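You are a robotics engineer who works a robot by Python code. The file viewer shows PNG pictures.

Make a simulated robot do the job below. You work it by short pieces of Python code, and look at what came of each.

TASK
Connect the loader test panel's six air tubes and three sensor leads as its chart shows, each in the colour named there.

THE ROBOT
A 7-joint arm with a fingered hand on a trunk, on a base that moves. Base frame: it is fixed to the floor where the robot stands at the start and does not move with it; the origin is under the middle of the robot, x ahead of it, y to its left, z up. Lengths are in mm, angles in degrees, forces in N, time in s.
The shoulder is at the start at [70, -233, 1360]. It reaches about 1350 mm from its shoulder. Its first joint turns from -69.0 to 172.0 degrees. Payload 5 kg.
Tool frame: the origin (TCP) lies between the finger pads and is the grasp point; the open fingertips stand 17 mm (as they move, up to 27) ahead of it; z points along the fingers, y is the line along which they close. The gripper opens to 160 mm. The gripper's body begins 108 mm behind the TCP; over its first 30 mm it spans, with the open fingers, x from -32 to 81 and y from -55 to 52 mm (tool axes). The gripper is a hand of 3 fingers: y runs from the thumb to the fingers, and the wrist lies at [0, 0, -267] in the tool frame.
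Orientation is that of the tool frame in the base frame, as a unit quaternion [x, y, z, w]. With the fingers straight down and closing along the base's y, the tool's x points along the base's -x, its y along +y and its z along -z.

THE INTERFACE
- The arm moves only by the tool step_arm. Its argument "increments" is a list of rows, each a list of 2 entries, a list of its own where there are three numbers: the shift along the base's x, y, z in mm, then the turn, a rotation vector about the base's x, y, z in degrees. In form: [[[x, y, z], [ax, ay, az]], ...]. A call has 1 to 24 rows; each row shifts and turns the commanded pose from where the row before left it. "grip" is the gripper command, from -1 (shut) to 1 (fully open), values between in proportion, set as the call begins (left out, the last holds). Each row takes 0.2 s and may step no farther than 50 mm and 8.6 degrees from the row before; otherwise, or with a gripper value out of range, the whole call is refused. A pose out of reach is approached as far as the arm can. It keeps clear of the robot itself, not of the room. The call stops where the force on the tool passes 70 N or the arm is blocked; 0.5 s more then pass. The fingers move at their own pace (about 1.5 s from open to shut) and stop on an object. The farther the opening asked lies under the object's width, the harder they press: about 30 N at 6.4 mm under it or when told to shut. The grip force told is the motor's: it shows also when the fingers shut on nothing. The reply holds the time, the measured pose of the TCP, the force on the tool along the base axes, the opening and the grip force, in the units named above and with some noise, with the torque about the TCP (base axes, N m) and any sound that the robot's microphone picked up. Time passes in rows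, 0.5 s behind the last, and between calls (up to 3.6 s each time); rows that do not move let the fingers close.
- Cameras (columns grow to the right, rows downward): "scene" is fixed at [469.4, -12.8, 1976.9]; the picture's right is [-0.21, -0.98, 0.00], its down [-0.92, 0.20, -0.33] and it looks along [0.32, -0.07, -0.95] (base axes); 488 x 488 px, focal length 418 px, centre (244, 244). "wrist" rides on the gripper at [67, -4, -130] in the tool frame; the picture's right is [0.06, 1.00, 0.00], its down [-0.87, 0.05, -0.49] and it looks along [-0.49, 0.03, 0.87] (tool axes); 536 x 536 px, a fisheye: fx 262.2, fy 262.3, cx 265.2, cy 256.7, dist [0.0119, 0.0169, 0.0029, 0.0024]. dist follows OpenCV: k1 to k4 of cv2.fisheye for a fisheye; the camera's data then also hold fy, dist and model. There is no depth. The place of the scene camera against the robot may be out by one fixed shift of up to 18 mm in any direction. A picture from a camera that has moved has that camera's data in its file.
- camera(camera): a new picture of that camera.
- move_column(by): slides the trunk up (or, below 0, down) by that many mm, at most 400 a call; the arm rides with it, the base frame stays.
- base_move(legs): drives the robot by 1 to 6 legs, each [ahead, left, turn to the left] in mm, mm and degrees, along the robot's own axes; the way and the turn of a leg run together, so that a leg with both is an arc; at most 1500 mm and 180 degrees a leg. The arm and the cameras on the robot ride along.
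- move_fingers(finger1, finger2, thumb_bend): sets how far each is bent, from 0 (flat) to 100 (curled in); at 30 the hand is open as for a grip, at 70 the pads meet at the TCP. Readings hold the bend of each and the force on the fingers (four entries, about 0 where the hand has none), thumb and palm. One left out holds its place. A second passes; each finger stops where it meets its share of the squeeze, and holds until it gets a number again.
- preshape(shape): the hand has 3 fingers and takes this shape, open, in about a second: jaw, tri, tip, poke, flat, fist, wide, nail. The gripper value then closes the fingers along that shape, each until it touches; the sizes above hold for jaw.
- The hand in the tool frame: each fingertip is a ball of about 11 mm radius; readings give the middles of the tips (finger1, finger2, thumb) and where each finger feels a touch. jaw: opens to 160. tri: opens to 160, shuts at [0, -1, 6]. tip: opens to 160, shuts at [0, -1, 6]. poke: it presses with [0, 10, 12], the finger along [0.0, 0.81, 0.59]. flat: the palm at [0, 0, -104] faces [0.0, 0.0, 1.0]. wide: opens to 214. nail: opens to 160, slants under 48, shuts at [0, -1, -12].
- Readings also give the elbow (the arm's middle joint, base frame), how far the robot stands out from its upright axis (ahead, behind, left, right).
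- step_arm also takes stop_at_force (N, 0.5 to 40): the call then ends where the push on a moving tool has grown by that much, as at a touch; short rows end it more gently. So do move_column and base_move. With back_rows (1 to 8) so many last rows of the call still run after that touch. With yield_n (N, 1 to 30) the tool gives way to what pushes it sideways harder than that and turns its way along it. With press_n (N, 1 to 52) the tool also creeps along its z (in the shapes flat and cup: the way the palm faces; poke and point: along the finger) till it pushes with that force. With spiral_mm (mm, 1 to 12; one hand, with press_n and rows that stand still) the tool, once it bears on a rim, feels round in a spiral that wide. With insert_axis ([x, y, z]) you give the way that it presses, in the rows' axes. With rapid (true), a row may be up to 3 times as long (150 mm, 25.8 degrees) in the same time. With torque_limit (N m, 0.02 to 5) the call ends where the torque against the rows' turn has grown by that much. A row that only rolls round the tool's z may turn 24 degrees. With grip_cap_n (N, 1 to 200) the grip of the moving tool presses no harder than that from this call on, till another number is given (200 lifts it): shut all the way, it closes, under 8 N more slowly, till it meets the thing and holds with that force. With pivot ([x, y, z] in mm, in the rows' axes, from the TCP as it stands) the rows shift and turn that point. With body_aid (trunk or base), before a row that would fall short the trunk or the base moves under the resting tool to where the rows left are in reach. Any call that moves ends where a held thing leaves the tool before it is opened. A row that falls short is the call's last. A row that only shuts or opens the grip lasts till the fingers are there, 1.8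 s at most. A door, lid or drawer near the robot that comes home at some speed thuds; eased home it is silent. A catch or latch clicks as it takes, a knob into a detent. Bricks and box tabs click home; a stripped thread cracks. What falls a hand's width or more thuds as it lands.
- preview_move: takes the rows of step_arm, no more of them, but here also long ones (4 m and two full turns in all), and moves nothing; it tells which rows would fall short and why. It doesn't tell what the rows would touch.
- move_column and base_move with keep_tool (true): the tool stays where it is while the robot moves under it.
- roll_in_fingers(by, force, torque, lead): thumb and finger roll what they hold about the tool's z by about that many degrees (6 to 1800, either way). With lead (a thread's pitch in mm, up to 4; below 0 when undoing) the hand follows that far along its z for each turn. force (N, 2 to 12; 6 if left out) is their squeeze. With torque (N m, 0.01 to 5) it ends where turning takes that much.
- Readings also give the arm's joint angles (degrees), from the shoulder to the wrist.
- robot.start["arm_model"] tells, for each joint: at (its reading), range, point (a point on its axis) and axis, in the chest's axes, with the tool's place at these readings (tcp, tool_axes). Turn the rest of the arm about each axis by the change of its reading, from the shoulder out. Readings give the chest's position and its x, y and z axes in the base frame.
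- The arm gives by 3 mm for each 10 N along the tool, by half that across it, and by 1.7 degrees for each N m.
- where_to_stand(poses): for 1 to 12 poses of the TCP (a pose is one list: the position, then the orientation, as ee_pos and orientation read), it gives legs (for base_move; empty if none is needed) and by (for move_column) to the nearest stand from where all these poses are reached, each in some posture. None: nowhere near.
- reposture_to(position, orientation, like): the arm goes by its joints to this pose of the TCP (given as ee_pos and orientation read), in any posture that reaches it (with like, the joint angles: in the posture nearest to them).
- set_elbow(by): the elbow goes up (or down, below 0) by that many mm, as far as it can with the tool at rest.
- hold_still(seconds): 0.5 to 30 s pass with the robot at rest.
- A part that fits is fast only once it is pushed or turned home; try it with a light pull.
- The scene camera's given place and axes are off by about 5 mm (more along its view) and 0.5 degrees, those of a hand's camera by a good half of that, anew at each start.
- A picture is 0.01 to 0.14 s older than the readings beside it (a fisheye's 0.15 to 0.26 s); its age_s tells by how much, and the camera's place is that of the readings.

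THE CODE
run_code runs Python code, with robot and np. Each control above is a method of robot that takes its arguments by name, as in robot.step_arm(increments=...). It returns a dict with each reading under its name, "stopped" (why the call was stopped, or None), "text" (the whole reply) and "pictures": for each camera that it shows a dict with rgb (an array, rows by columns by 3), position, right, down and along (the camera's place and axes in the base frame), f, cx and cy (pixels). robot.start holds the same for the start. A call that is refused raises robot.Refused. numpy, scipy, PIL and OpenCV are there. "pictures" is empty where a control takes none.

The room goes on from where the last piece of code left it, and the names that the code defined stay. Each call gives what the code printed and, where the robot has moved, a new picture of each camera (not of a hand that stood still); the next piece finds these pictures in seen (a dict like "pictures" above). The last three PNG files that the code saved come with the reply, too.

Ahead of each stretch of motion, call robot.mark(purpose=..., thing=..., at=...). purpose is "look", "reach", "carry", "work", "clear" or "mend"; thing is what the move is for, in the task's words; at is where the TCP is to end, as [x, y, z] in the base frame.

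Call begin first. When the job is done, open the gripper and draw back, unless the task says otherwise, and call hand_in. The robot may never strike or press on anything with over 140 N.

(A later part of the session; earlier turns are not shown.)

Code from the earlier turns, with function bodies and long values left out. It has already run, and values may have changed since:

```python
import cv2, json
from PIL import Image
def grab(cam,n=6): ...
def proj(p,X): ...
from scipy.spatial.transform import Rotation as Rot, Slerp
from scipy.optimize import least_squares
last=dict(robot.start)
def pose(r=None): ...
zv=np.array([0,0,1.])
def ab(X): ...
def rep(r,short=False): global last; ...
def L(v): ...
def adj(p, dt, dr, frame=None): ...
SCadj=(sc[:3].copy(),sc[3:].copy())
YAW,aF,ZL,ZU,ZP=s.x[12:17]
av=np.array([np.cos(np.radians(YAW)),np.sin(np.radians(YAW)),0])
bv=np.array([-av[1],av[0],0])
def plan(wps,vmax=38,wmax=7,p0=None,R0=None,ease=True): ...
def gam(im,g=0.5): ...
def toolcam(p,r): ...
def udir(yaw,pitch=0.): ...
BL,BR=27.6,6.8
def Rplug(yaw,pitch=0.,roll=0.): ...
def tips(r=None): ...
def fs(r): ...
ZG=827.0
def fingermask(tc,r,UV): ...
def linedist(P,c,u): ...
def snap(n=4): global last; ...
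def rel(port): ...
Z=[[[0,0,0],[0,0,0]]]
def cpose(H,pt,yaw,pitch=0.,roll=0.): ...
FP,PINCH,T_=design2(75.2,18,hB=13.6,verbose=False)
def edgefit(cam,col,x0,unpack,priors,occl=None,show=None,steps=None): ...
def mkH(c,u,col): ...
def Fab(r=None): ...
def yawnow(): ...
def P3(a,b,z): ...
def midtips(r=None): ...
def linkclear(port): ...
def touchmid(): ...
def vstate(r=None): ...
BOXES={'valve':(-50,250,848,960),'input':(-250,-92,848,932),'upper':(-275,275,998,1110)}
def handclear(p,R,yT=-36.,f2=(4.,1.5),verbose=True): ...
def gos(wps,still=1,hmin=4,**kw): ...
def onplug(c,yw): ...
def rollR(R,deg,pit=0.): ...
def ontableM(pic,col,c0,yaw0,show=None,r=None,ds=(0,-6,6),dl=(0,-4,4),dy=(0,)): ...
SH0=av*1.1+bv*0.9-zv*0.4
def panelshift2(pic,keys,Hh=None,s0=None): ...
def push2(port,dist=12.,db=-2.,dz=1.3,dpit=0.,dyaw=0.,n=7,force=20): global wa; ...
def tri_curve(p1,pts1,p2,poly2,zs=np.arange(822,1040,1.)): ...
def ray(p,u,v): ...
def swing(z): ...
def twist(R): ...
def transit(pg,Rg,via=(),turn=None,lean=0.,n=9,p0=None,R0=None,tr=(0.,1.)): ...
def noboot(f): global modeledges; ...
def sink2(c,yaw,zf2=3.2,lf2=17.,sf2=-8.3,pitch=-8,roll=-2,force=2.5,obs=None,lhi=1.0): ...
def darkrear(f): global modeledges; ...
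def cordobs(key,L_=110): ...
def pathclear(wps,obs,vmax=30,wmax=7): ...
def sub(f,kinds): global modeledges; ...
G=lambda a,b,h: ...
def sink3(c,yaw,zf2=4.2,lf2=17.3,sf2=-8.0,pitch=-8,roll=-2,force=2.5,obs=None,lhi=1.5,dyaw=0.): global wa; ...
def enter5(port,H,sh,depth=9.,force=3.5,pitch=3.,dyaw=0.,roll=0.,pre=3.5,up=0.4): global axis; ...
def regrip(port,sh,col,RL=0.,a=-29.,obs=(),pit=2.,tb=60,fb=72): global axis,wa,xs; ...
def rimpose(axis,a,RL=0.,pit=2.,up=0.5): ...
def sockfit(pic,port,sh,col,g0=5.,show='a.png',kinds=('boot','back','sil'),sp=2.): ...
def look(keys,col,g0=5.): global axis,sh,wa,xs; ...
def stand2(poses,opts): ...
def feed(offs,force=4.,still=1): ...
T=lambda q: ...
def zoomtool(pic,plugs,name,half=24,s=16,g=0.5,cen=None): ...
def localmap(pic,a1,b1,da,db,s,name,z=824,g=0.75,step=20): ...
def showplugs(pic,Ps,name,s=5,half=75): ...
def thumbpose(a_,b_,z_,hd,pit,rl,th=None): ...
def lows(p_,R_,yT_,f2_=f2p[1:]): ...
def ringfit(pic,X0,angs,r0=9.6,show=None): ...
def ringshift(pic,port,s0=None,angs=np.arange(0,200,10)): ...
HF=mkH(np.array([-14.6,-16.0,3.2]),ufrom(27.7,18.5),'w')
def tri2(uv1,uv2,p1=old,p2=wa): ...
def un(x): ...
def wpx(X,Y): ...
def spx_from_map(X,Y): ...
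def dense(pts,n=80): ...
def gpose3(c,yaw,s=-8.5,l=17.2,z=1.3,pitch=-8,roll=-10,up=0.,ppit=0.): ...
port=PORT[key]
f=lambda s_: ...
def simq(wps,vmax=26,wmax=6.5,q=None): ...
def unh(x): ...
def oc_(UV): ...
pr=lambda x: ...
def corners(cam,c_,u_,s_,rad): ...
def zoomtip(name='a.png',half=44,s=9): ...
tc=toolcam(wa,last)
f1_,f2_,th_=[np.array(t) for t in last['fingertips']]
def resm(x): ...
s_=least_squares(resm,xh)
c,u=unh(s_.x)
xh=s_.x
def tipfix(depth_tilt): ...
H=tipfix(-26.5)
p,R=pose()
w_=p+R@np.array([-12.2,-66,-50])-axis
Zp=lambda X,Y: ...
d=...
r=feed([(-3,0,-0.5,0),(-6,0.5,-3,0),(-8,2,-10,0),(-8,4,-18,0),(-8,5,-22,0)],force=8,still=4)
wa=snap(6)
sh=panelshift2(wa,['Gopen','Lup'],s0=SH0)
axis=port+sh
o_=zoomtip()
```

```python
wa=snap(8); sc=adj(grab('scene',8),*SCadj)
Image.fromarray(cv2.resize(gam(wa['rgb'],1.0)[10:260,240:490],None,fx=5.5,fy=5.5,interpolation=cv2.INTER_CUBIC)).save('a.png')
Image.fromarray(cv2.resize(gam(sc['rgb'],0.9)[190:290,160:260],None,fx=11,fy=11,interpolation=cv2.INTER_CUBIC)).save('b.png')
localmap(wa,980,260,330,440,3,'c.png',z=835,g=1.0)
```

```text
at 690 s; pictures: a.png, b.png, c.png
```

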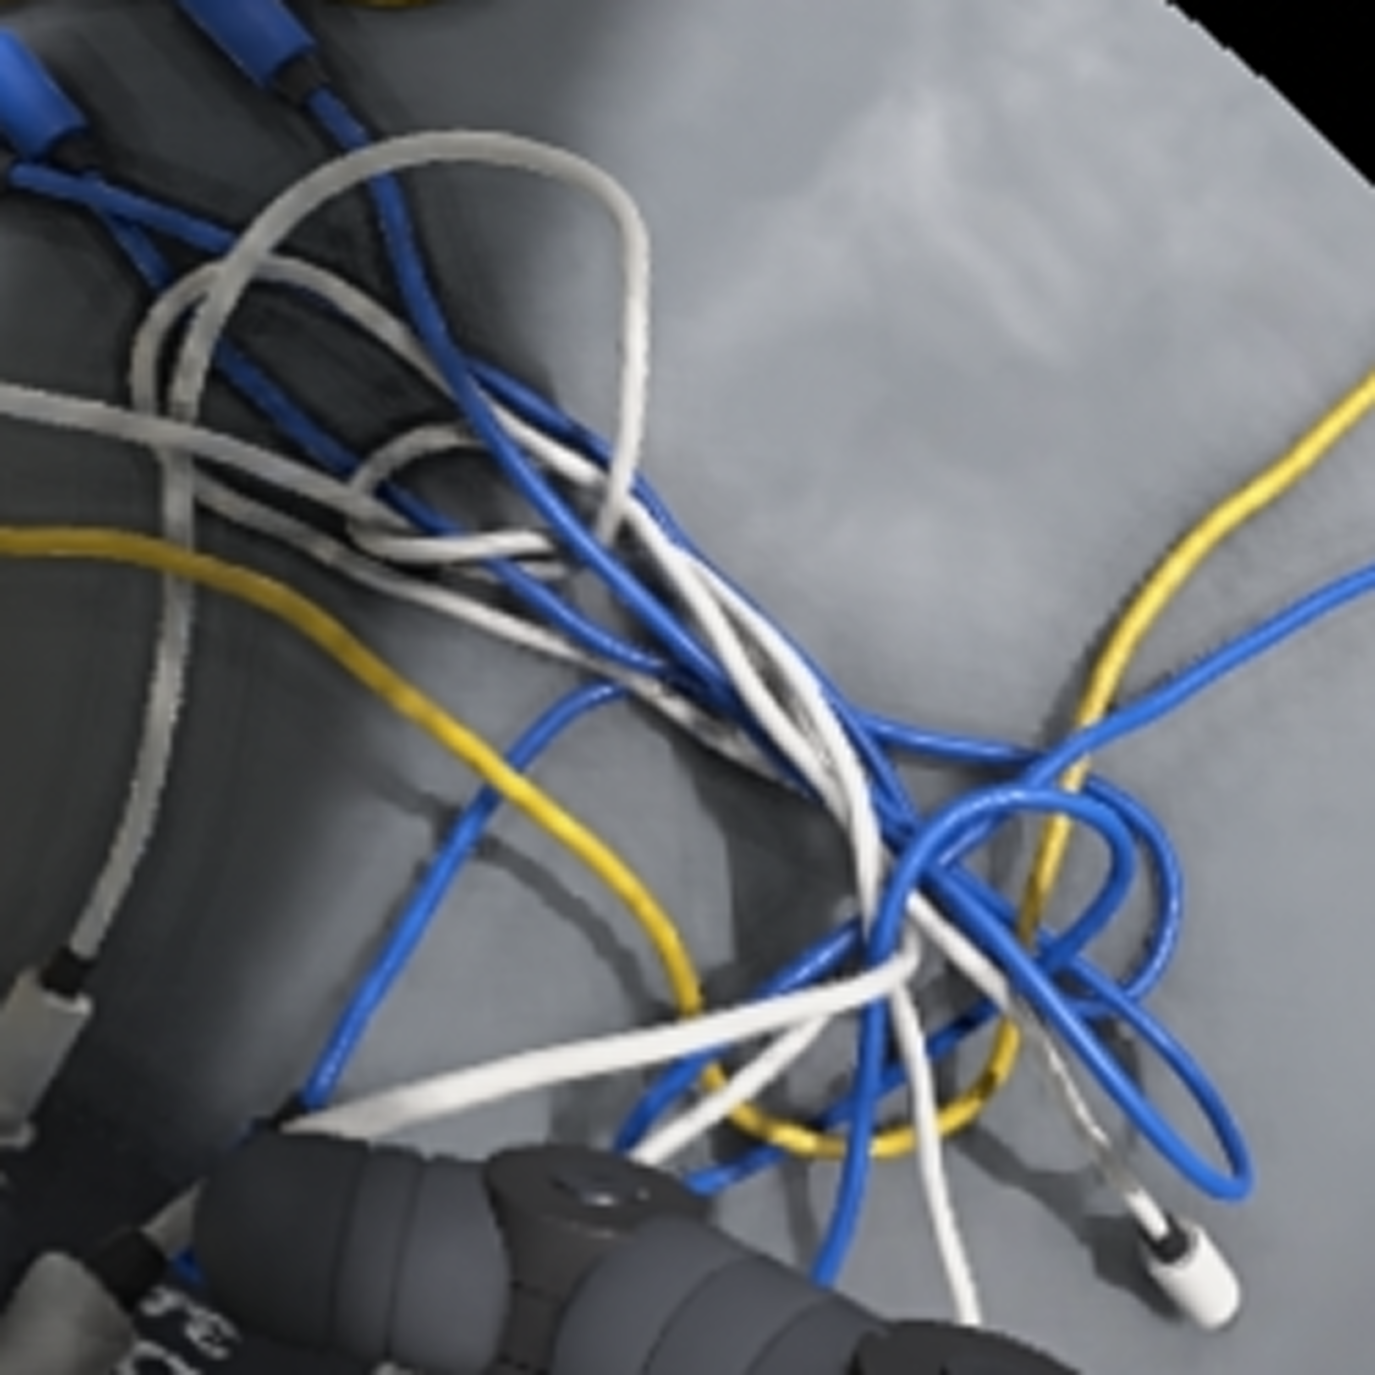

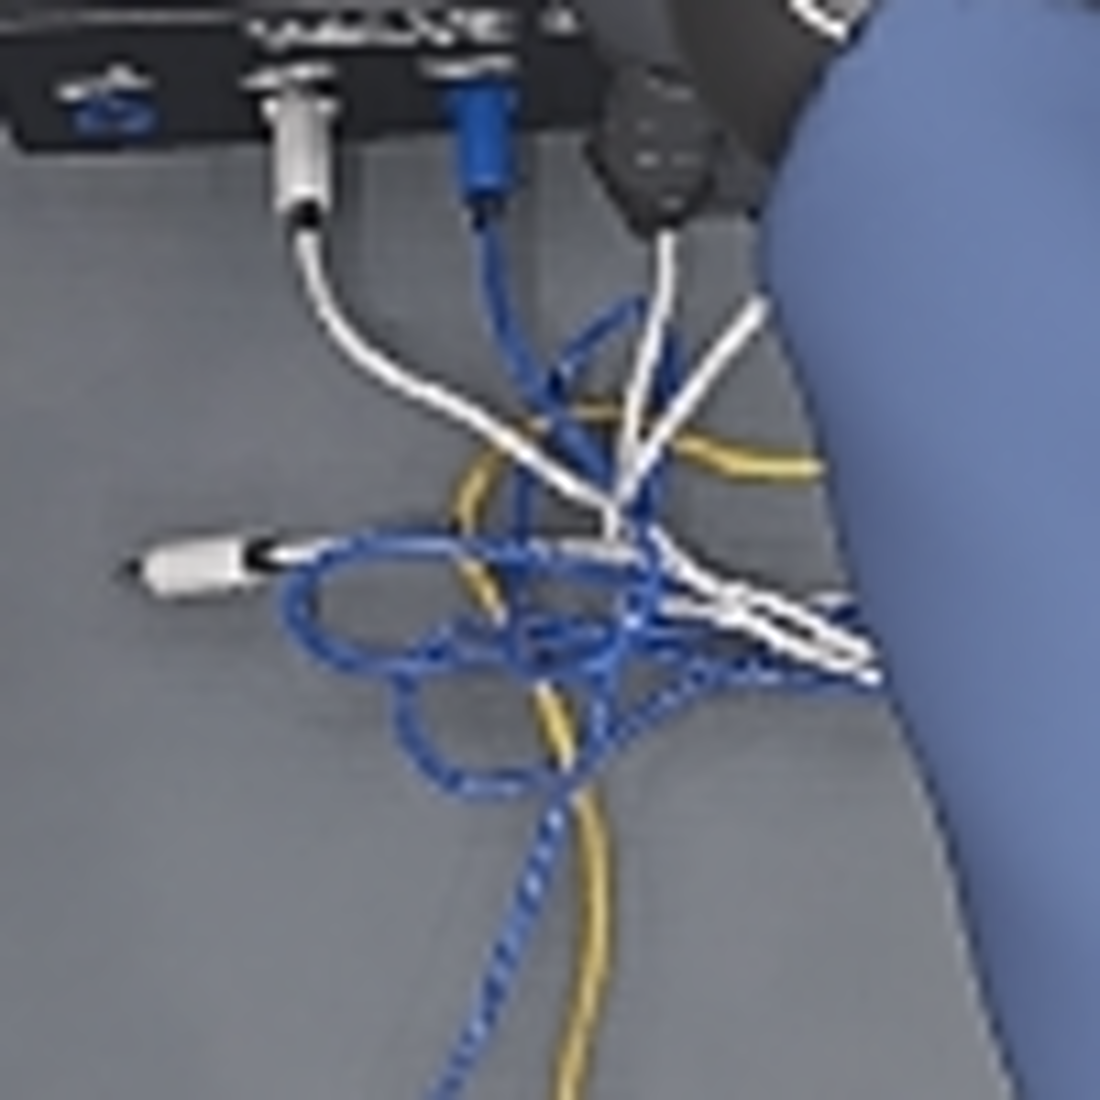

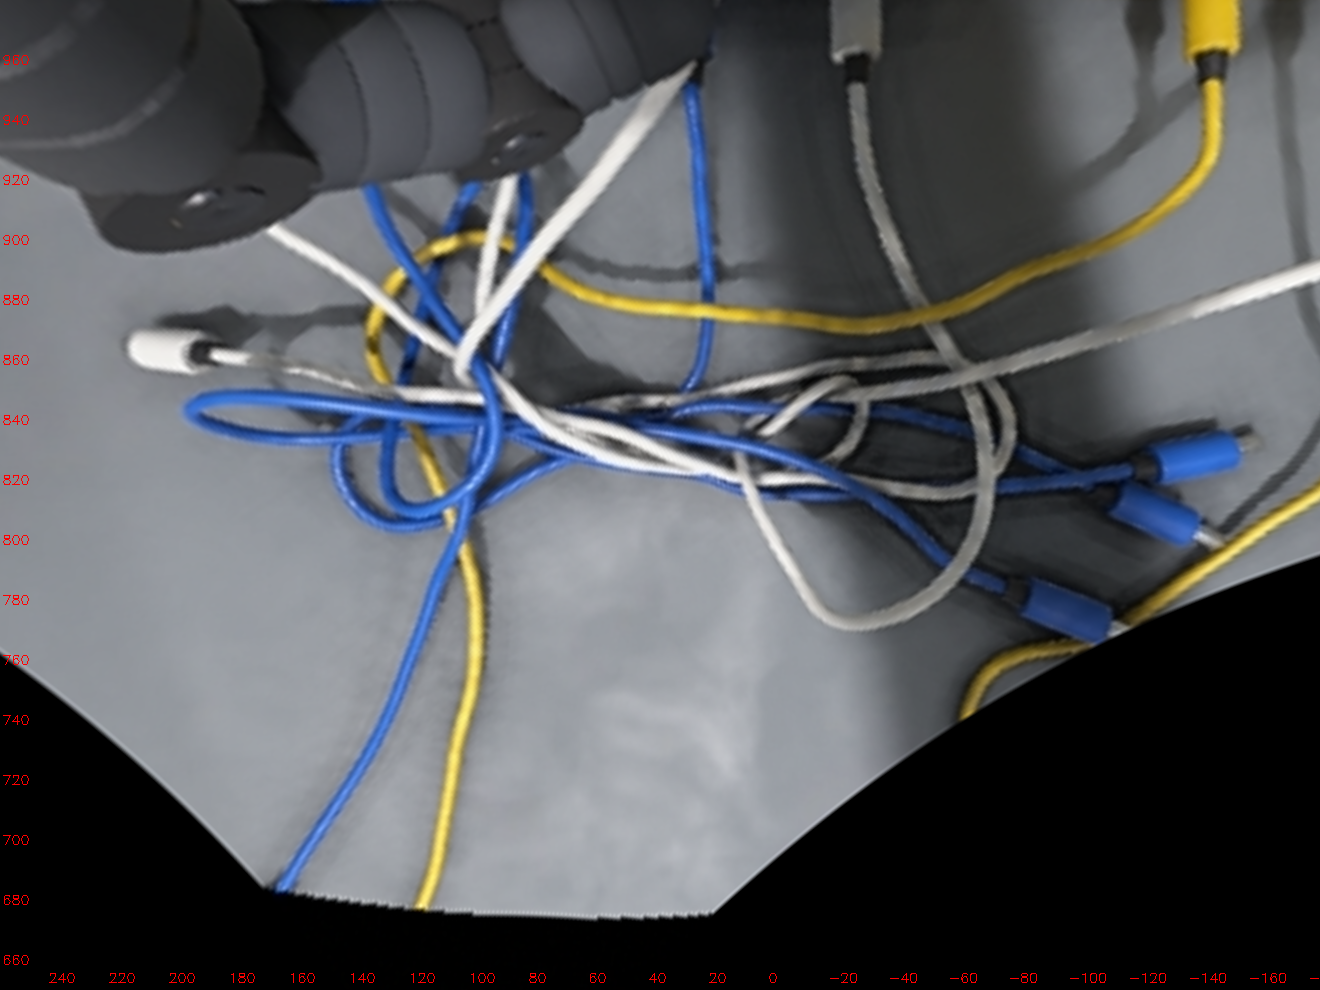

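```python
tc=toolcam(wa,last); f1_,f2_,th_=[np.array(t) for t in last['fingertips']]
Zp=lambda X,Y:np.array([o_[0]+(X+.5)/9-.5,o_[1]+(Y+.5)/9-.5])
def resm(x):
    c_,u_=unh(x)
    return np.r_[(corners(tc,c_,u_,-BL/2,BR)-[Zp(522,70),Zp(665,225)]).ravel()/0.8,(corners(tc,c_,u_,BL/2,BR)[1]-Zp(368,522)).ravel()/0.6,
       (corners(tc,c_,u_,BL/2+13.24,2.55)-[Zp(130,553),Zp(180,607)]).ravel()/0.6,
       (linedist(th_,c_,u_)-15.0)/0.6,(linedist(f2_,c_,u_)-15.0)/0.6,(u_@((c_-u_*BL/2-tc['position'])/np.linalg.norm(c_-u_*BL/2-tc['position']))+0.2)/0.04,(linedist(touchmid(),c_,u_)-1.5)/1.5]
s_=least_squares(resm,np.r_[-8,-12,-5,45,-30]); print(s_.x,s_.fun.round(1),np.sqrt(np.diag(np.linalg.inv(s_.jac.T@s_.jac))))
c,u=unh(s_.x); print('dT %.1f d2 %.1f sT %.1f s2 %.1f'%(linedist(th_,c,u),linedist(f2_,c,u),(th_-c)@u-BL/2,(f2_-c)@u-BL/2),'dM',linedist(touchmid(),c,u))
H=mkH(c,u,'w'); H['tip']=c+u*(BL/2+13.3); xh=s_.x; rel(axis); o_=zoomtip()
BOXES['upper']=(-275,275,1001,1110)
p,R=pose(); yT=-21.2; f2t=(-1.1,-5.9)
for rl in (0,-15,15):
 for pt_ in (0,10,20):
  for yw_ in (0,-8,-16):
    R2=Rot.from_euler('z',yw_,degrees=True).as_matrix()@rollR(R,rl,pt_); best=None
    for dep in np.arange(-6,16,0.5):
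        p2=port+av*dep-zv*26-R2@H['tip']
        if handclear(p2,R2,yT,f2t,False)<0: break
        best=dep
    u2=R2@u; print(rl,pt_,yw_,'depth',best,'plug pitch %.0f yaw %.0f'%(np.degrees(np.arcsin(u2[2])),np.degrees(np.arctan2(u2@bv,u2@av))))
```

```text
[ -9.98 -13.01   0.7   50.16 -29.67] [ 0.7  1.2  0.4  0.   0.5 -1.1 -0.7  0.3  0.2  0.7 -2.9 -1.   0.4  1.6] [0.58 0.22 0.79 1.12 2.12]
dT 13.2 d2 14.4 sT -15.8 s2 -15.7 dM 3.896934058665157
   tip rel. port: along -7.1 left -1.2 up -21.7 | yaw -16.2 pitch 39.4
0 0 0 depth -4.0 plug pitch 39 yaw -16
0 0 -8 depth None plug pitch 39 yaw -24
0 0 -16 depth None plug pitch 39 yaw -32
0 10 0 depth 4.0 plug pitch 49 yaw -19
0 10 -8 depth 5.0 plug pitch 49 yaw -27
0 10 -16 depth -4.5 plug pitch 49 yaw -35
0 20 0 depth 9.0 plug pitch 58 yaw -24
0 20 -8 depth 11.0 plug pitch 58 yaw -32
0 20 -16 depth 12.5 plug pitch 58 yaw -40
-15 0 0 depth None plug pitch 42 yaw -3
-15 0 -8 depth None plug pitch 42 yaw -11
-15 0 -16 depth None plug pitch 42 yaw -19
-15 10 0 depth 4.0 plug pitch 52 yaw -1
-15 10 -8 depth -1.0 plug pitch 52 yaw -9
-15 10 -16 depth None plug pitch 52 yaw -17
-15 20 0 depth 9.0 plug pitch 61 yaw 1
-15 20 -8 depth 10.5 plug pitch 61 yaw -7
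-15 20 -16 depth 5.5 plug pitch 61 yaw -15
15 0 0 depth -3.0 plug pitch 34 yaw -27
15 0 -8 depth 1.0 plug pitch 34 yaw -35
15 0 -16 depth 2.0 plug pitch 34 yaw -43
15 10 0 depth 4.0 plug pitch 42 yaw -33
15 10 -8 depth 9.0 plug pitch 42 yaw -41
15 10 -16 depth 5.5 plug pitch 42 yaw -49
15 20 0 depth 9.0 plug pitch 50 yaw -42
15 20 -8 depth 11.5 plug pitch 50 yaw -50
15 20 -16 depth 5.5 plug pitch 50 yaw -58
at 690 s; pictures: a.png
```

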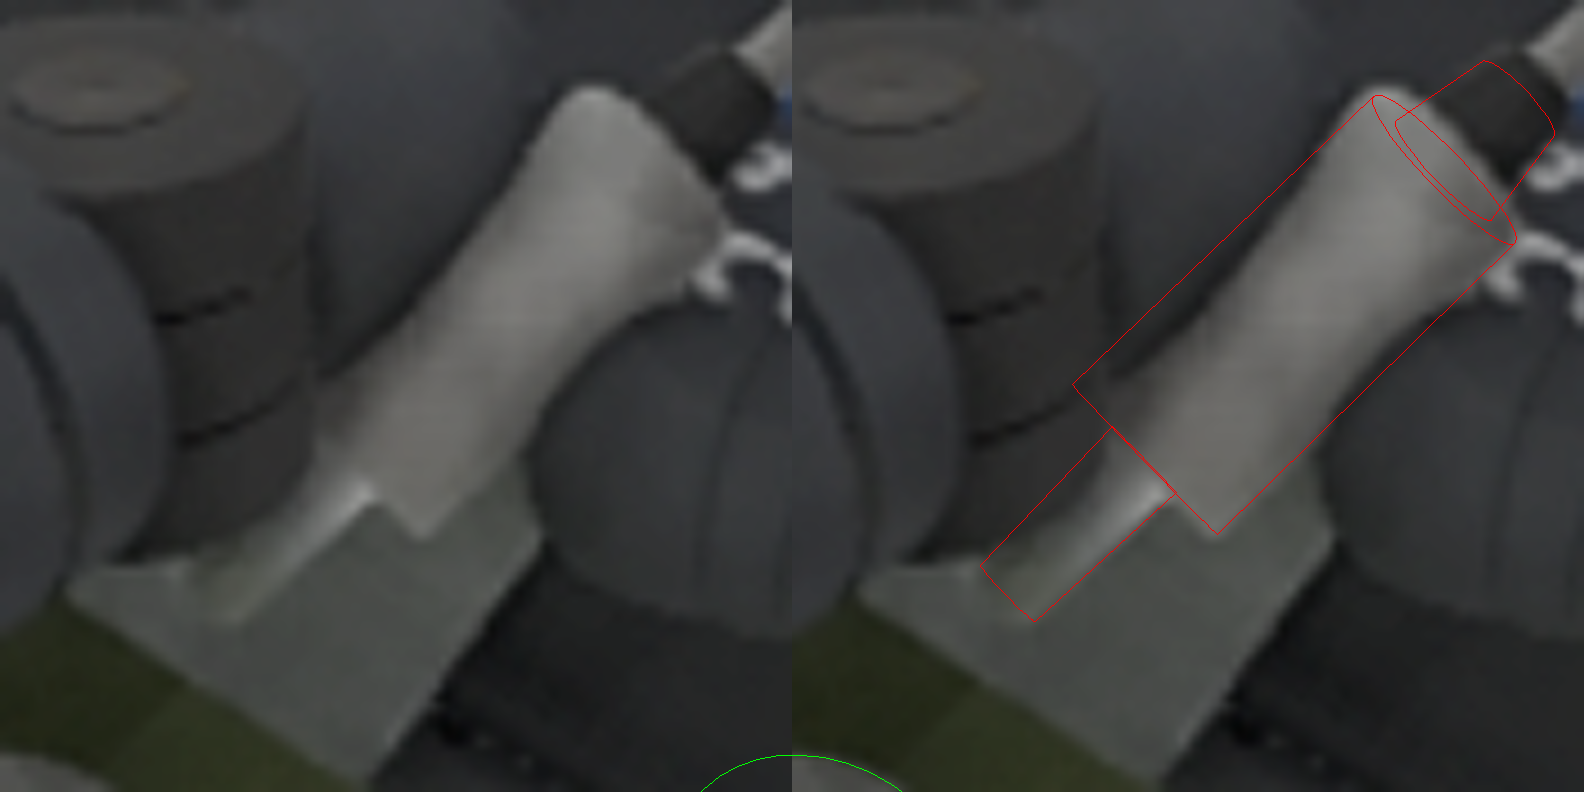

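```python
p,R=pose(); R2=Rot.from_euler('z',-1,degrees=True).as_matrix()@rollR(R,0,14)
print('FP angles',Rot.from_matrix(R2@FP).as_euler('ZYX',degrees=True)-[YAW,0,0])
pin_=c+u*((midtips()-c)@u); pax=(np.array(last['fingertips'][1])-np.array(last['fingertips'][2])); pax-=u*(pax@u); pax/=np.linalg.norm(pax)
tipU=axis+av*6-zv*24.6-bv*0
def arcpose(th,dep=0.):
    u2=Rot.from_rotvec(pax*np.radians(th)).apply(u); t2=pin_+u2*np.linalg.norm(H['tip']-pin_)
    return tipU+av*dep-R2@t2,u2
for th in (0,10,20,30,40,50,55,60):
    p2,u2=arcpose(th); w_=R2@u2; print(th,'pitch %.0f yaw %.0f tilt %.0f phi %.0f'%(np.degrees(np.arcsin(w_[2])),np.degrees(np.arctan2(w_@bv,w_@av)),np.degrees(np.arcsin(u2[2])),np.degrees(np.arctan2(-u2[1],-u2[0]))),handclear(p2-sh,R2,yT,f2t,False),np.round([(p2-p)@av,(p2-p)@bv,(p2-p)[2]],1))
stand2({str(rl):cpose(HF,port-av*(BL/2-3),YAW,0,rl) for rl in (0,-20,-30,-40)},[(0,0,0)])
for rl in (0,-20,-30,-40): handclear(*cpose(HF,port-av*(BL/2),YAW,0,rl),-24,(-1.5,-6))
```

```text
FP angles [-3.9  -2.04  0.7 ]
0 pitch 53 yaw -22 tilt -30 phi 50 1.2 [ 19.1   1.7 -10.7]
10 pitch 43 yaw -17 tilt -21 phi 45 5.1 [15.2  1.3 -7.5]
20 pitch 34 yaw -13 tilt -12 phi 41 8.4 [11.9  0.7 -3.7]
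30 pitch 24 yaw -10 tilt -2 phi 37 10.9 [ 9.3 -0.1  0.6]
40 pitch 14 yaw -8 tilt 7 phi 33 12.7 [ 7.5 -1.   5.2]
50 pitch 4 yaw -6 tilt 16 phi 29 13.7 [ 6.6 -2.  10.1]
55 pitch -0 yaw -5 tilt 21 phi 27 13.2 [ 6.5 -2.5 12.6]
60 pitch -5 yaw -4 tilt 25 phi 25 12.5 [ 6.6 -3.1 15. ]
(0, 0, 0)
     0 [36, 21, -2, 71, 5, -95, -103] 20 49
     -20 [42, 28, -24, 65, -3, -100, -89] 15 49
     -30 [46, 29, -36, 61, -3, -103, -86] 12 49
     -40 [57, 22, -67, 36, 73, -104, -150] 11 48
   hand clear {'f1': 46.7, 'f2': 11.3, 'th': 6.2, 'body': 40.0}
   hand clear {'f1': 46.7, 'f2': 11.3, 'th': 6.2, 'body': 31.9}
   hand clear {'f1': 46.7, 'f2': 11.3, 'th': 6.2, 'body': 25.6}
   hand clear {'f1': 46.7, 'f2': 11.3, 'th': 6.2, 'body': 25.5}
at 690 s; pictures: none, as the robot has not moved
```

```python
p0_,_=arcpose(0)
wps=[(p0_-av*9-zv*3,Slerp([0,1],Rot.from_matrix([R,R2]))(0.8).as_matrix()),(p0_-av*0.5-zv*3,R2)]
rows,X,Q=plan(wps,4,3.5,ease=False); print([handclear(x_-sh,q.as_matrix(),yT,f2t,False) for x_,q in zip(X,Q)])
pp=wps[-1][0]
for th in (0,7,14,21,28):
    p2,_=arcpose(th,0.4*min(th,7)/7-0.3); rows.append([L(p2-pp),[0,0,0]]); pp=p2
r=rep(robot.step_arm(increments=rows+Z*2,stop_at_force=5)); fs(r); Fab(r); vstate()
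wa=snap(6); sh=panelshift2(wa,['Gopen','Lup'],s0=SH0); axis=port+sh
H0=H; u2=arcpose(28)[1]; H=mkH(pin_+u2*np.linalg.norm(c-pin_),u2,'w'); rel(axis); o_=zoomtip()
```

```text
[4.5, 5.7, 6.4, 6.8, 7.0, 6.5, 4.4, 1.7]
ee_pos [943.3, -121.5, 971.1] | contact_force [-0.4, 0.9, -0.5] | moment [0.02, 0.04, 0.01] | opening 25.8 | grip_force 17.0 | joint angles [35.8, 22.0, -2.0, 67.3, -15.3, -90.7, -77.7] | elbow [370.4, -191.5, 1142.3] | STOP stopped in row 11: the force on the tool changed by as much as was asked; the commanded pose now lies on the row's line, as far along as the tool got
     ['touch: [-, [-10.8, -5.4, -3.8], [-2.7, -16.3, -0.8]]', "joints allow a turn about the tool's z of: [360.0, -180.0]", "stopped in row 11: the force on the tool changed by as much as was asked; the commanded pose now lies on the row's line, as far along as the tool got"]
   tips [[14.4, 15.5, -10.2], [-14.6, -0.1, -5.3], [0.2, -18.4, 4.8]] [72.0, 76.0, 66.0] ff [0.1, 16.9, 0.0, 0.1, 16.5, 0.0] dist 25.6
   F mean a,b,z [-0.5  0.8 -0.5] now [-0.5  0.8 -0.5]
   dist 25.6  f2 touch offset [ 3.8 -5.3  1.5] 6.7  thumb offset [-2.9  2.1 -5.6]
      Gopen [-0.3 -1.7] cost 0.01 vis 1.00
   panel shift a,b,z [ 0.6  0.4 -1.8] cost 1.3
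   tip rel. port: along 14.5 left 2.1 up -34.9 | yaw -11.4 pitch 25.8
at 693 s; pictures: scene, wrist, a.png
```

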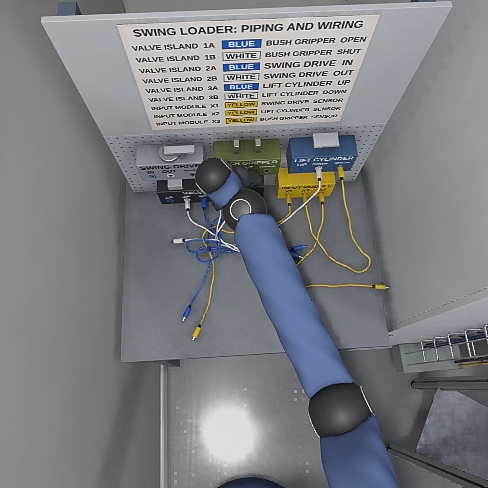

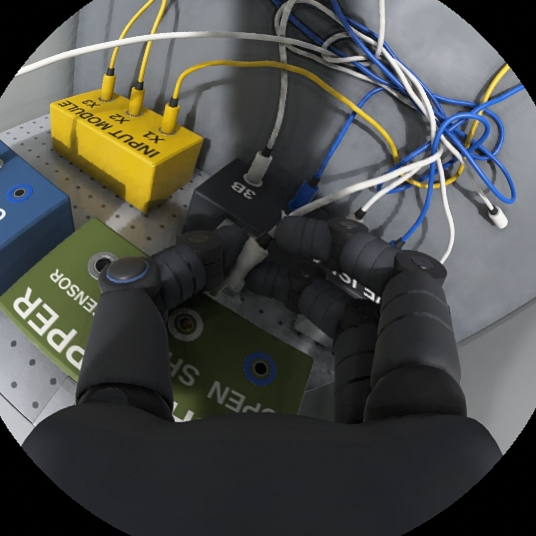

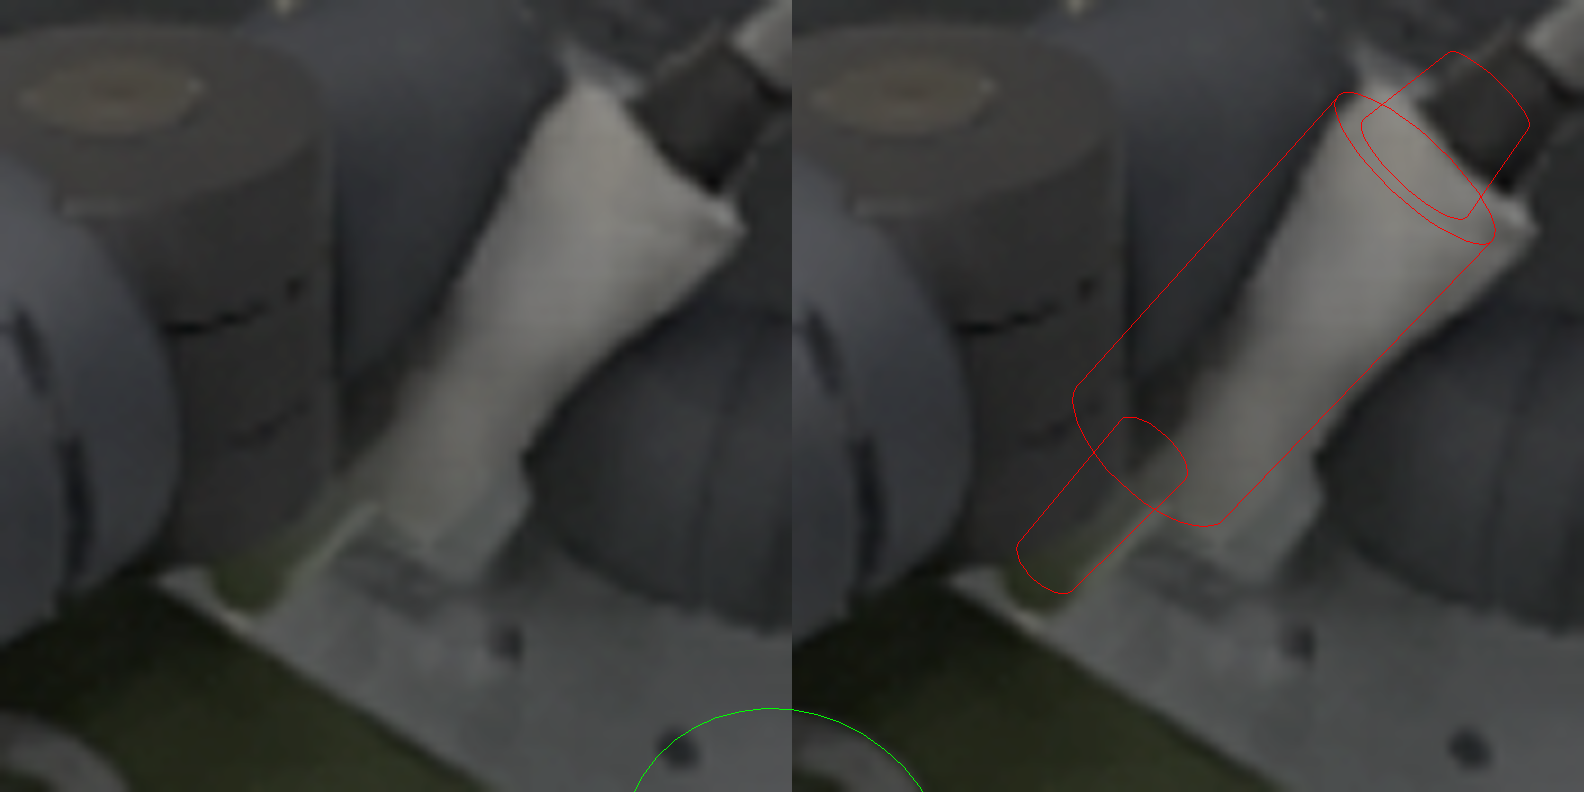

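```python
def pinpose(a_,b_,z_,hd,pit,rl,m=None):
    R_=Rplug(YAW+hd,pit,rl)@FP.T; return P3(a_,b_,z_)-R_@(midtips() if m is None else m),R_
p,R=pose()
wps=[(p-av*22-zv*5,R),pinpose(885,75,952,22,-4,-6),pinpose(835,180,918,72,-10,-8),pinpose(795,250,872,104,-18,-3),pinpose(787,268,846,108,-22,-2)]
robot.mark(purpose='mend',thing='white plug for BUSH GRIPPER SHUT, laid down to grip anew',at=L(pinpose(787,268,833,108,-22,-2)[0]))
qs,rows=simq(wps,22,6); print(qs[::4].round(0)); print(lows(*wps[-1],-18.4,(-0.1,-5.3)))
r=gos(wps,still=2,vmax=22,wmax=6); fs(r); Fab(r); vstate()
wa=snap(4); Image.fromarray(gam(wa['rgb'])).resize((1072,1072),Image.LANCZOS).save('b.png')
```

```text
[[  36.   22.   -2.   66.  -15.  -90.  -78.]
 [  31.   20.   -1.   74.  -22.  -93.  -84.]
 [  29.   18.   -1.   77.  -32.  -91.  -96.]
 [  28.   16.    1.   78.  -43.  -86. -108.]
 [  29.   15.    1.   75.  -54.  -82. -119.]
 [  33.   14.   -2.   68.  -64.  -79. -131.]]
{'f1': 25.0, 'f2': 16.3, 'th': 11.3}
sim end q [  35.   15.  -11.   64.  -60.  -77. -135.] min margin 20 min clear 43 rows 23
   hand clear start 3 min 14 end 54
ee_pos [815.1, 139.4, 847.9] | contact_force [0.6, -0.5, -0.2] | moment [0.01, 0.01, -0.01] | opening 25.8 | grip_force 16.3 | joint angles [34.5, 14.8, -11.6, 64.8, -61.0, -77.3, -134.1] | elbow [341.0, -120.0, 1114.4]  
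     ['touch: [-, [-10.3, -4.9, -3.7], [-2.3, -16.1, -1.2]]', "joints allow a turn about the tool's z of: [330.0, -120.0]"]
ee_pos [815.1, 139.4, 848.0] | contact_force [0.9, -0.3, -0.1] | moment [0.0, -0.01, 0.0] | opening 25.8 | grip_force 16.5 | joint angles [34.5, 14.8, -11.6, 64.8, -60.9, -77.2, -134.1] | elbow [341.0, -120.0, 1114.4]  
     ['mean force: [0.42, -0.51, 0.04]', 'touch: [-, [-10.7, -4.8, -3.2], [-3.7, -16.2, -1.6]]', "joints allow a turn about the tool's z of: [330.0, -120.0]"]
   tips [[14.4, 15.5, -10.2], [-15.2, 1.1, -5.2], [0.2, -18.4, 4.8]] [72.0, 76.0, 66.0] ff [0.0, 16.5, 0.1, 0.0, 16.4, 0.0] dist 26.8
   F mean a,b,z [ 0.5 -0.4  0. ] now [ 0.9 -0.2 -0.1]
   dist 26.8  f2 touch offset [ 4.5 -5.9  2. ] 7.7  thumb offset [-3.9  2.2 -6.4]
at 699 s; pictures: scene, wrist, b.png
```

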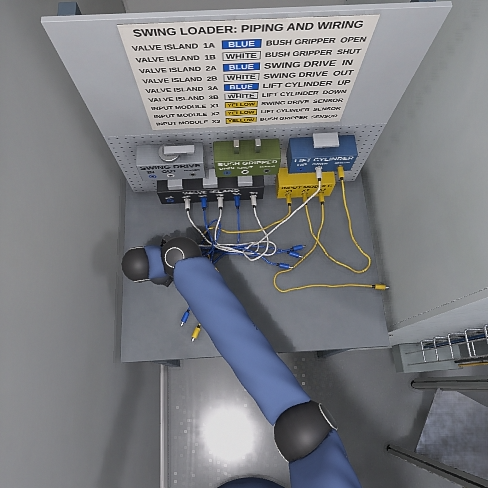

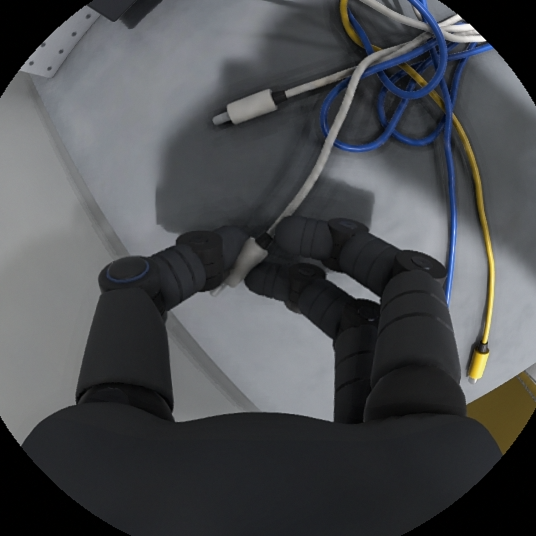

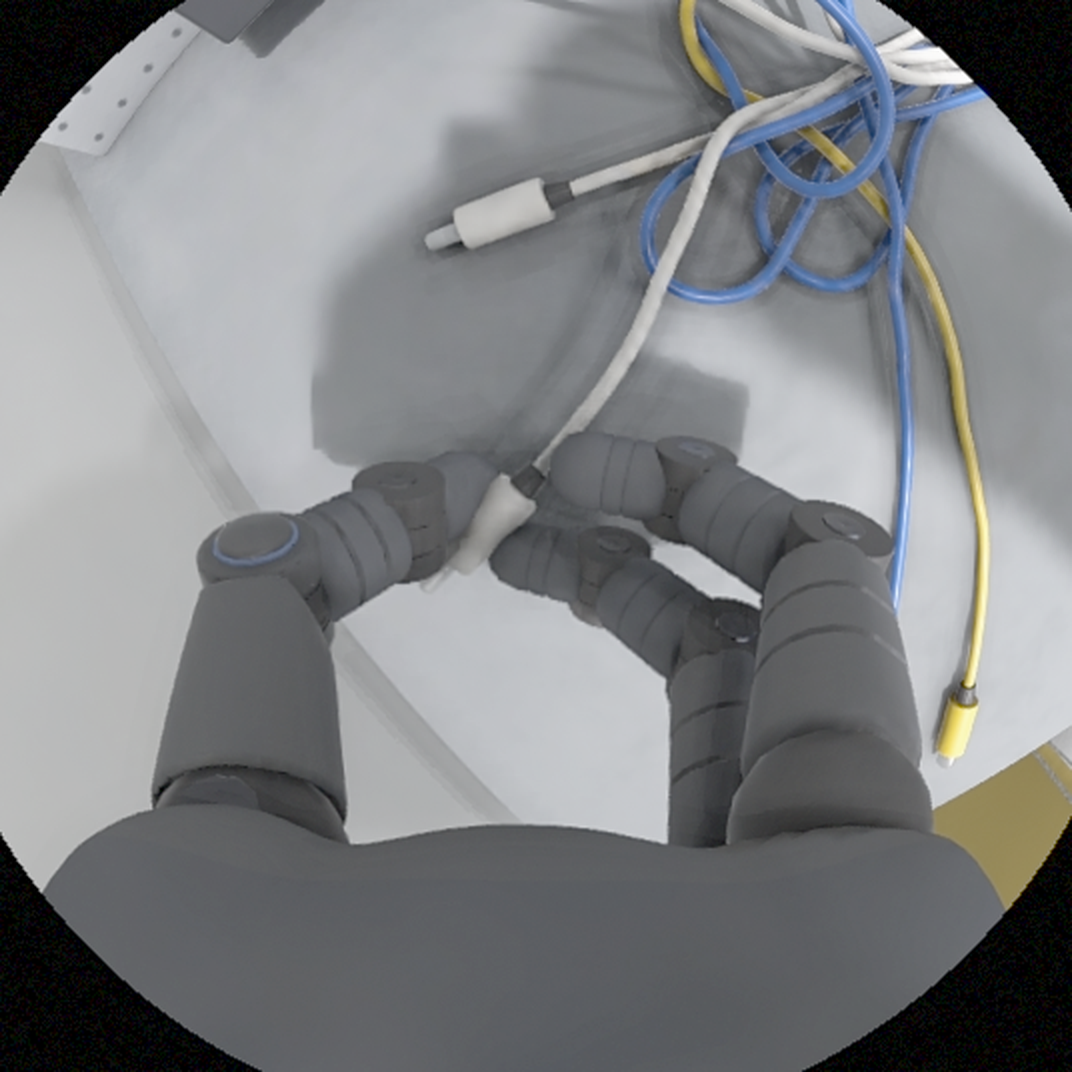

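```python
w=pinpose(790,262,834.5,106,-13,-2); print(lows(*w,-34,(0.4,-1.2)),lows(*w,-18.4,(1.1,-5.2)))
rows,X,Q=plan([w],vmax=4,wmax=3.5)
r=rep(robot.step_arm(increments=rows+Z,stop_at_force=3)); Fab(r)
r=rep(robot.move_fingers(thumb_bend=57.5,finger2=75.5)); fs(r); Fab(r)
r=rep(robot.hold_still(seconds=0.5)); fs(r)
wa=snap(4); p,R=pose(); c0_=p+R@np.array([-12,-14,8]); c0_[2]=ZG
c5,y5=ontableM(wa,'w',c0_,YAW+102,'a.png',last,dy=(0,-12)); onplug(c5,y5)
```

```text
{'f1': 8.7, 'f2': 2.5, 'th': 5.3} {'f1': 8.7, 'f2': 6.2, 'th': 1.2}
ee_pos [817.2, 132.2, 832.2] | contact_force [-0.3, 0.1, 0.7] | moment [-0.01, -0.01, 0.02] | opening 25.5 | grip_force 17.2 | joint angles [32.6, 14.7, -5.3, 63.9, -62.1, -70.2, -134.5] | elbow [332.2, -130.4, 1102.1] | STOP stopped in row 8: the force on the tool changed by as much as was asked; the commanded pose now lies on the row's line, as far along as the tool got
     ['touch: [-, [-10.2, -5.3, -3.3], [-2.6, -16.3, -0.7]]', "joints allow a turn about the tool's z of: [310.0, -120.0]", "stopped in row 8: the force on the tool changed by as much as was asked; the commanded pose now lies on the row's line, as far along as the tool got"]
   F mean a,b,z [-0.3  0.1  0.7] now [-0.3  0.1  0.7]
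ee_pos [817.2, 132.5, 832.2] | contact_force [0.6, 0.2, 0.3] | moment [-0.02, 0.01, 0.02] | opening 41.8 | grip_force 0.5 | joint angles [32.7, 14.7, -5.3, 63.9, -62.1, -70.3, -134.5] | elbow [336.4, -128.9, 1104.4]  
     ['mean force: [0.07, -0.02, -0.18]']
   tips [[14.4, 15.5, -10.2], [-15.0, -0.2, -1.4], [-0.1, -36.8, 3.9]] [72.0, 75.0, 57.0] ff [0.1, 0.0, 0.0, 0.0, 0.1, 0.1] dist 39.9
   F mean a,b,z [ 0.1 -0.  -0.2] now [0.6 0.3 0.3]
ee_pos [817.2, 132.4, 832.2] | contact_force [-0.1, -0.9, -0.3] | moment [0.03, 0.0, 0.0] | opening 42.3 | grip_force 0.0 | joint angles [32.7, 14.7, -5.3, 63.9, -62.1, -70.3, -134.5] | elbow [336.4, -128.9, 1104.4]  
     ['mean force: [-0.12, -0.04, 0.23]']
   tips [[14.4, 15.5, -10.2], [-15.0, -0.2, -1.4], [0.0, -38.0, 4.2]] [72.0, 75.0, 57.0] ff [0.1, 0.1, 0.0, 0.2, 0.0, 0.1] dist 41.1
ontableM a,b 799.7 266.5 heading 100.6 pitch -14.9 {'boot': 17, 'front': 12, 'back': 6, 'sil': 23} rms 0.22
   f2 s,l,z [-0.2 23.7  6.1]  th [ 10.  -15.7  10.9]  hand yaw off 4.5
at 703 s; pictures: scene, wrist, a.png
```

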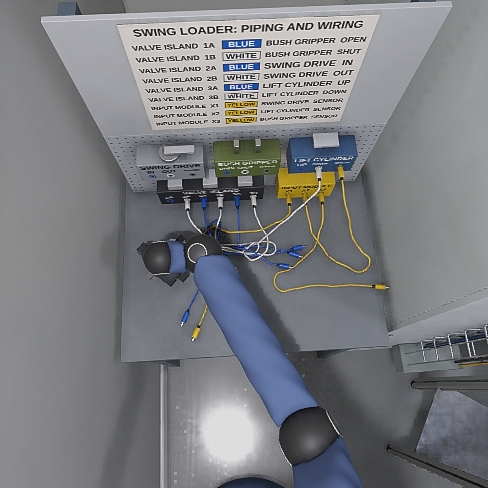

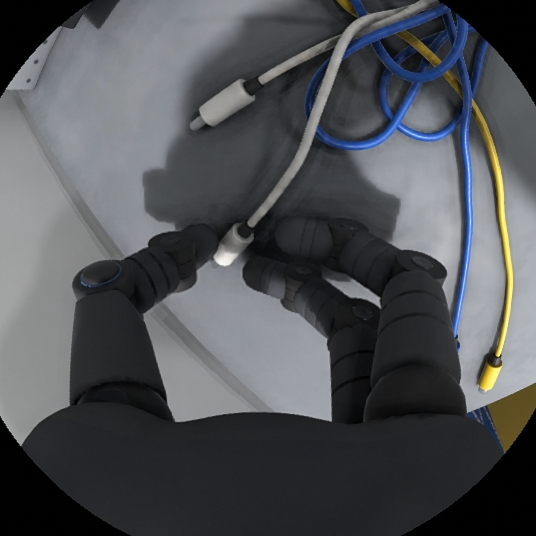

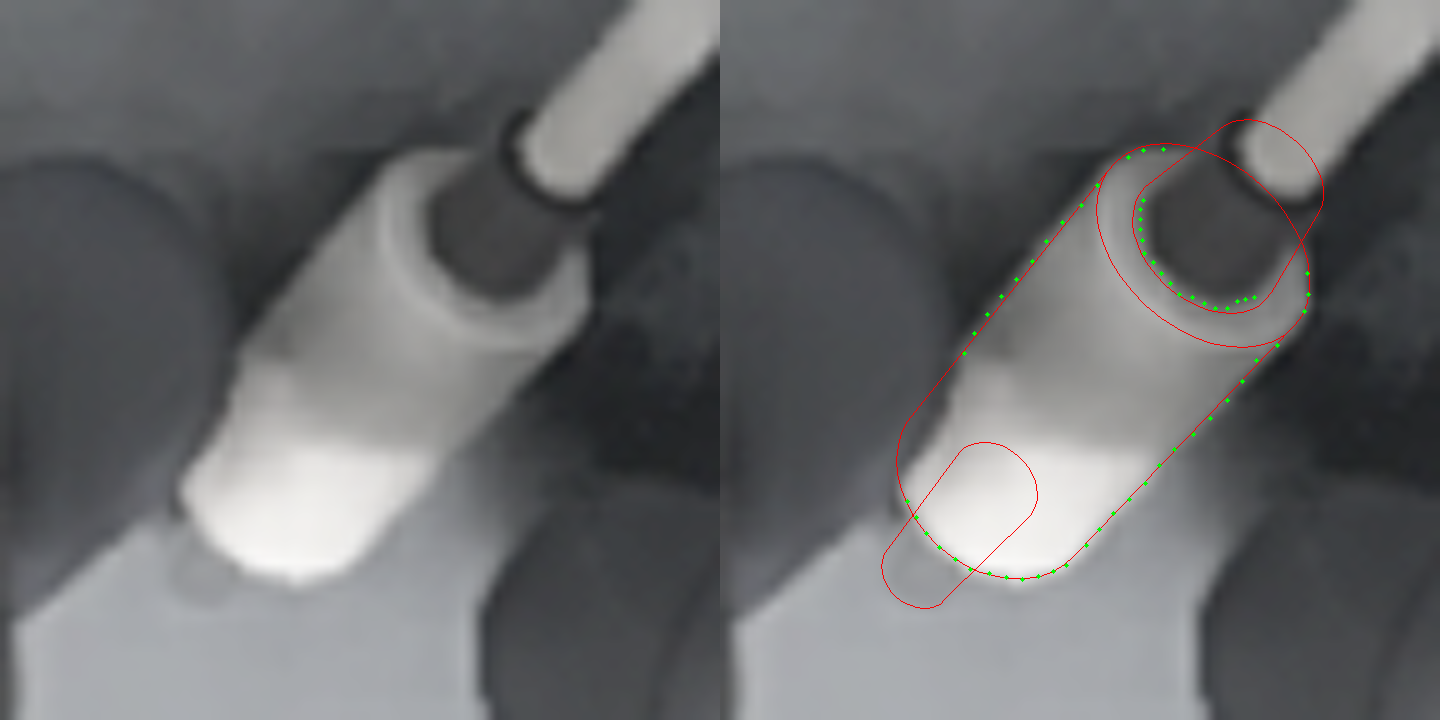

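```python
c53=np.r_[c5[:2],ZG+0.3+np.sin(np.radians(14.9))*BL/2]
pg,Rg=gpose3(c53,y5,s=-8.6,l=16.8,z=0.8,pitch=-12,roll=-2,ppit=-14.9); print(lows(pg,Rg,-38),lows(pg,Rg,-23))
robot.mark(purpose='mend',thing='white plug for BUSH GRIPPER SHUT, new grip',at=L(pg))
rows,X,Q=plan([(pg,Rg)],vmax=4,wmax=3)
r=rep(robot.step_arm(increments=rows+Z*2,stop_at_force=3)); Fab(r)
wa=snap(4); 
def fit3(c0,y0,p0=-10,show='a.png',col='w'):
    def un3(x):
        u=udir(x[2],x[3]); return np.r_[x[:2],ZG+0.3+abs(np.sin(np.radians(x[3])))*BL/2],u
    tc=toolcam(wa,last); x,cnt,rms,sd=edgefit(wa,col,np.r_[c0[:2],y0,p0],un3,lambda x:[(x[2]-y0)/20,(x[3]-p0)/8],lambda UV:fingermask(tc,last,UV),show)
    c_,u_=un3(x); F_=Rplug(x[2],x[3]); T_=tips(); print('   fit a,b %.1f %.1f heading %.1f pitch %.1f'%(*ab(c_),x[2]-YAW,x[3]),cnt,'rms %.2f'%rms,'f2',(F_.T@(T_[1]-c_)).round(1),'th',(F_.T@(T_[2]-c_)).round(1),'yaw off %.1f'%(yawnow()-1-x[2])); return c_,x[2],x[3]
c53,y5,p5=fit3(c53,y5,-15)
```

```text
{'f1': 8.1, 'f2': 3.1, 'th': 6.5} {'f1': 8.1, 'f2': 3.1, 'th': 2.5}
ee_pos [822.9, 124.1, 833.3] | contact_force [-0.1, -0.4, -0.2] | moment [-0.04, -0.02, 0.03] | opening 42.3 | grip_force 0.0 | joint angles [32.3, 15.0, -5.0, 64.2, -60.0, -70.5, -132.4] | elbow [331.2, -132.2, 1099.2]  
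     ['mean force: [0.25, 0.05, -0.02]', "joints allow a turn about the tool's z of: [300.0, -120.0]"]
   F mean a,b,z [ 0.2  0.1 -0. ] now [-0.  -0.4 -0.2]
   fit a,b 801.4 266.5 heading 101.0 pitch -14.0 {'boot': 16, 'front': 17, 'back': 5, 'sil': 25} rms 0.42 f2 [-9.3 17.7  0.6] th [ -4.  -22.5   7.2] yaw off -0.5
at 705 s; pictures: scene, wrist, a.png
```

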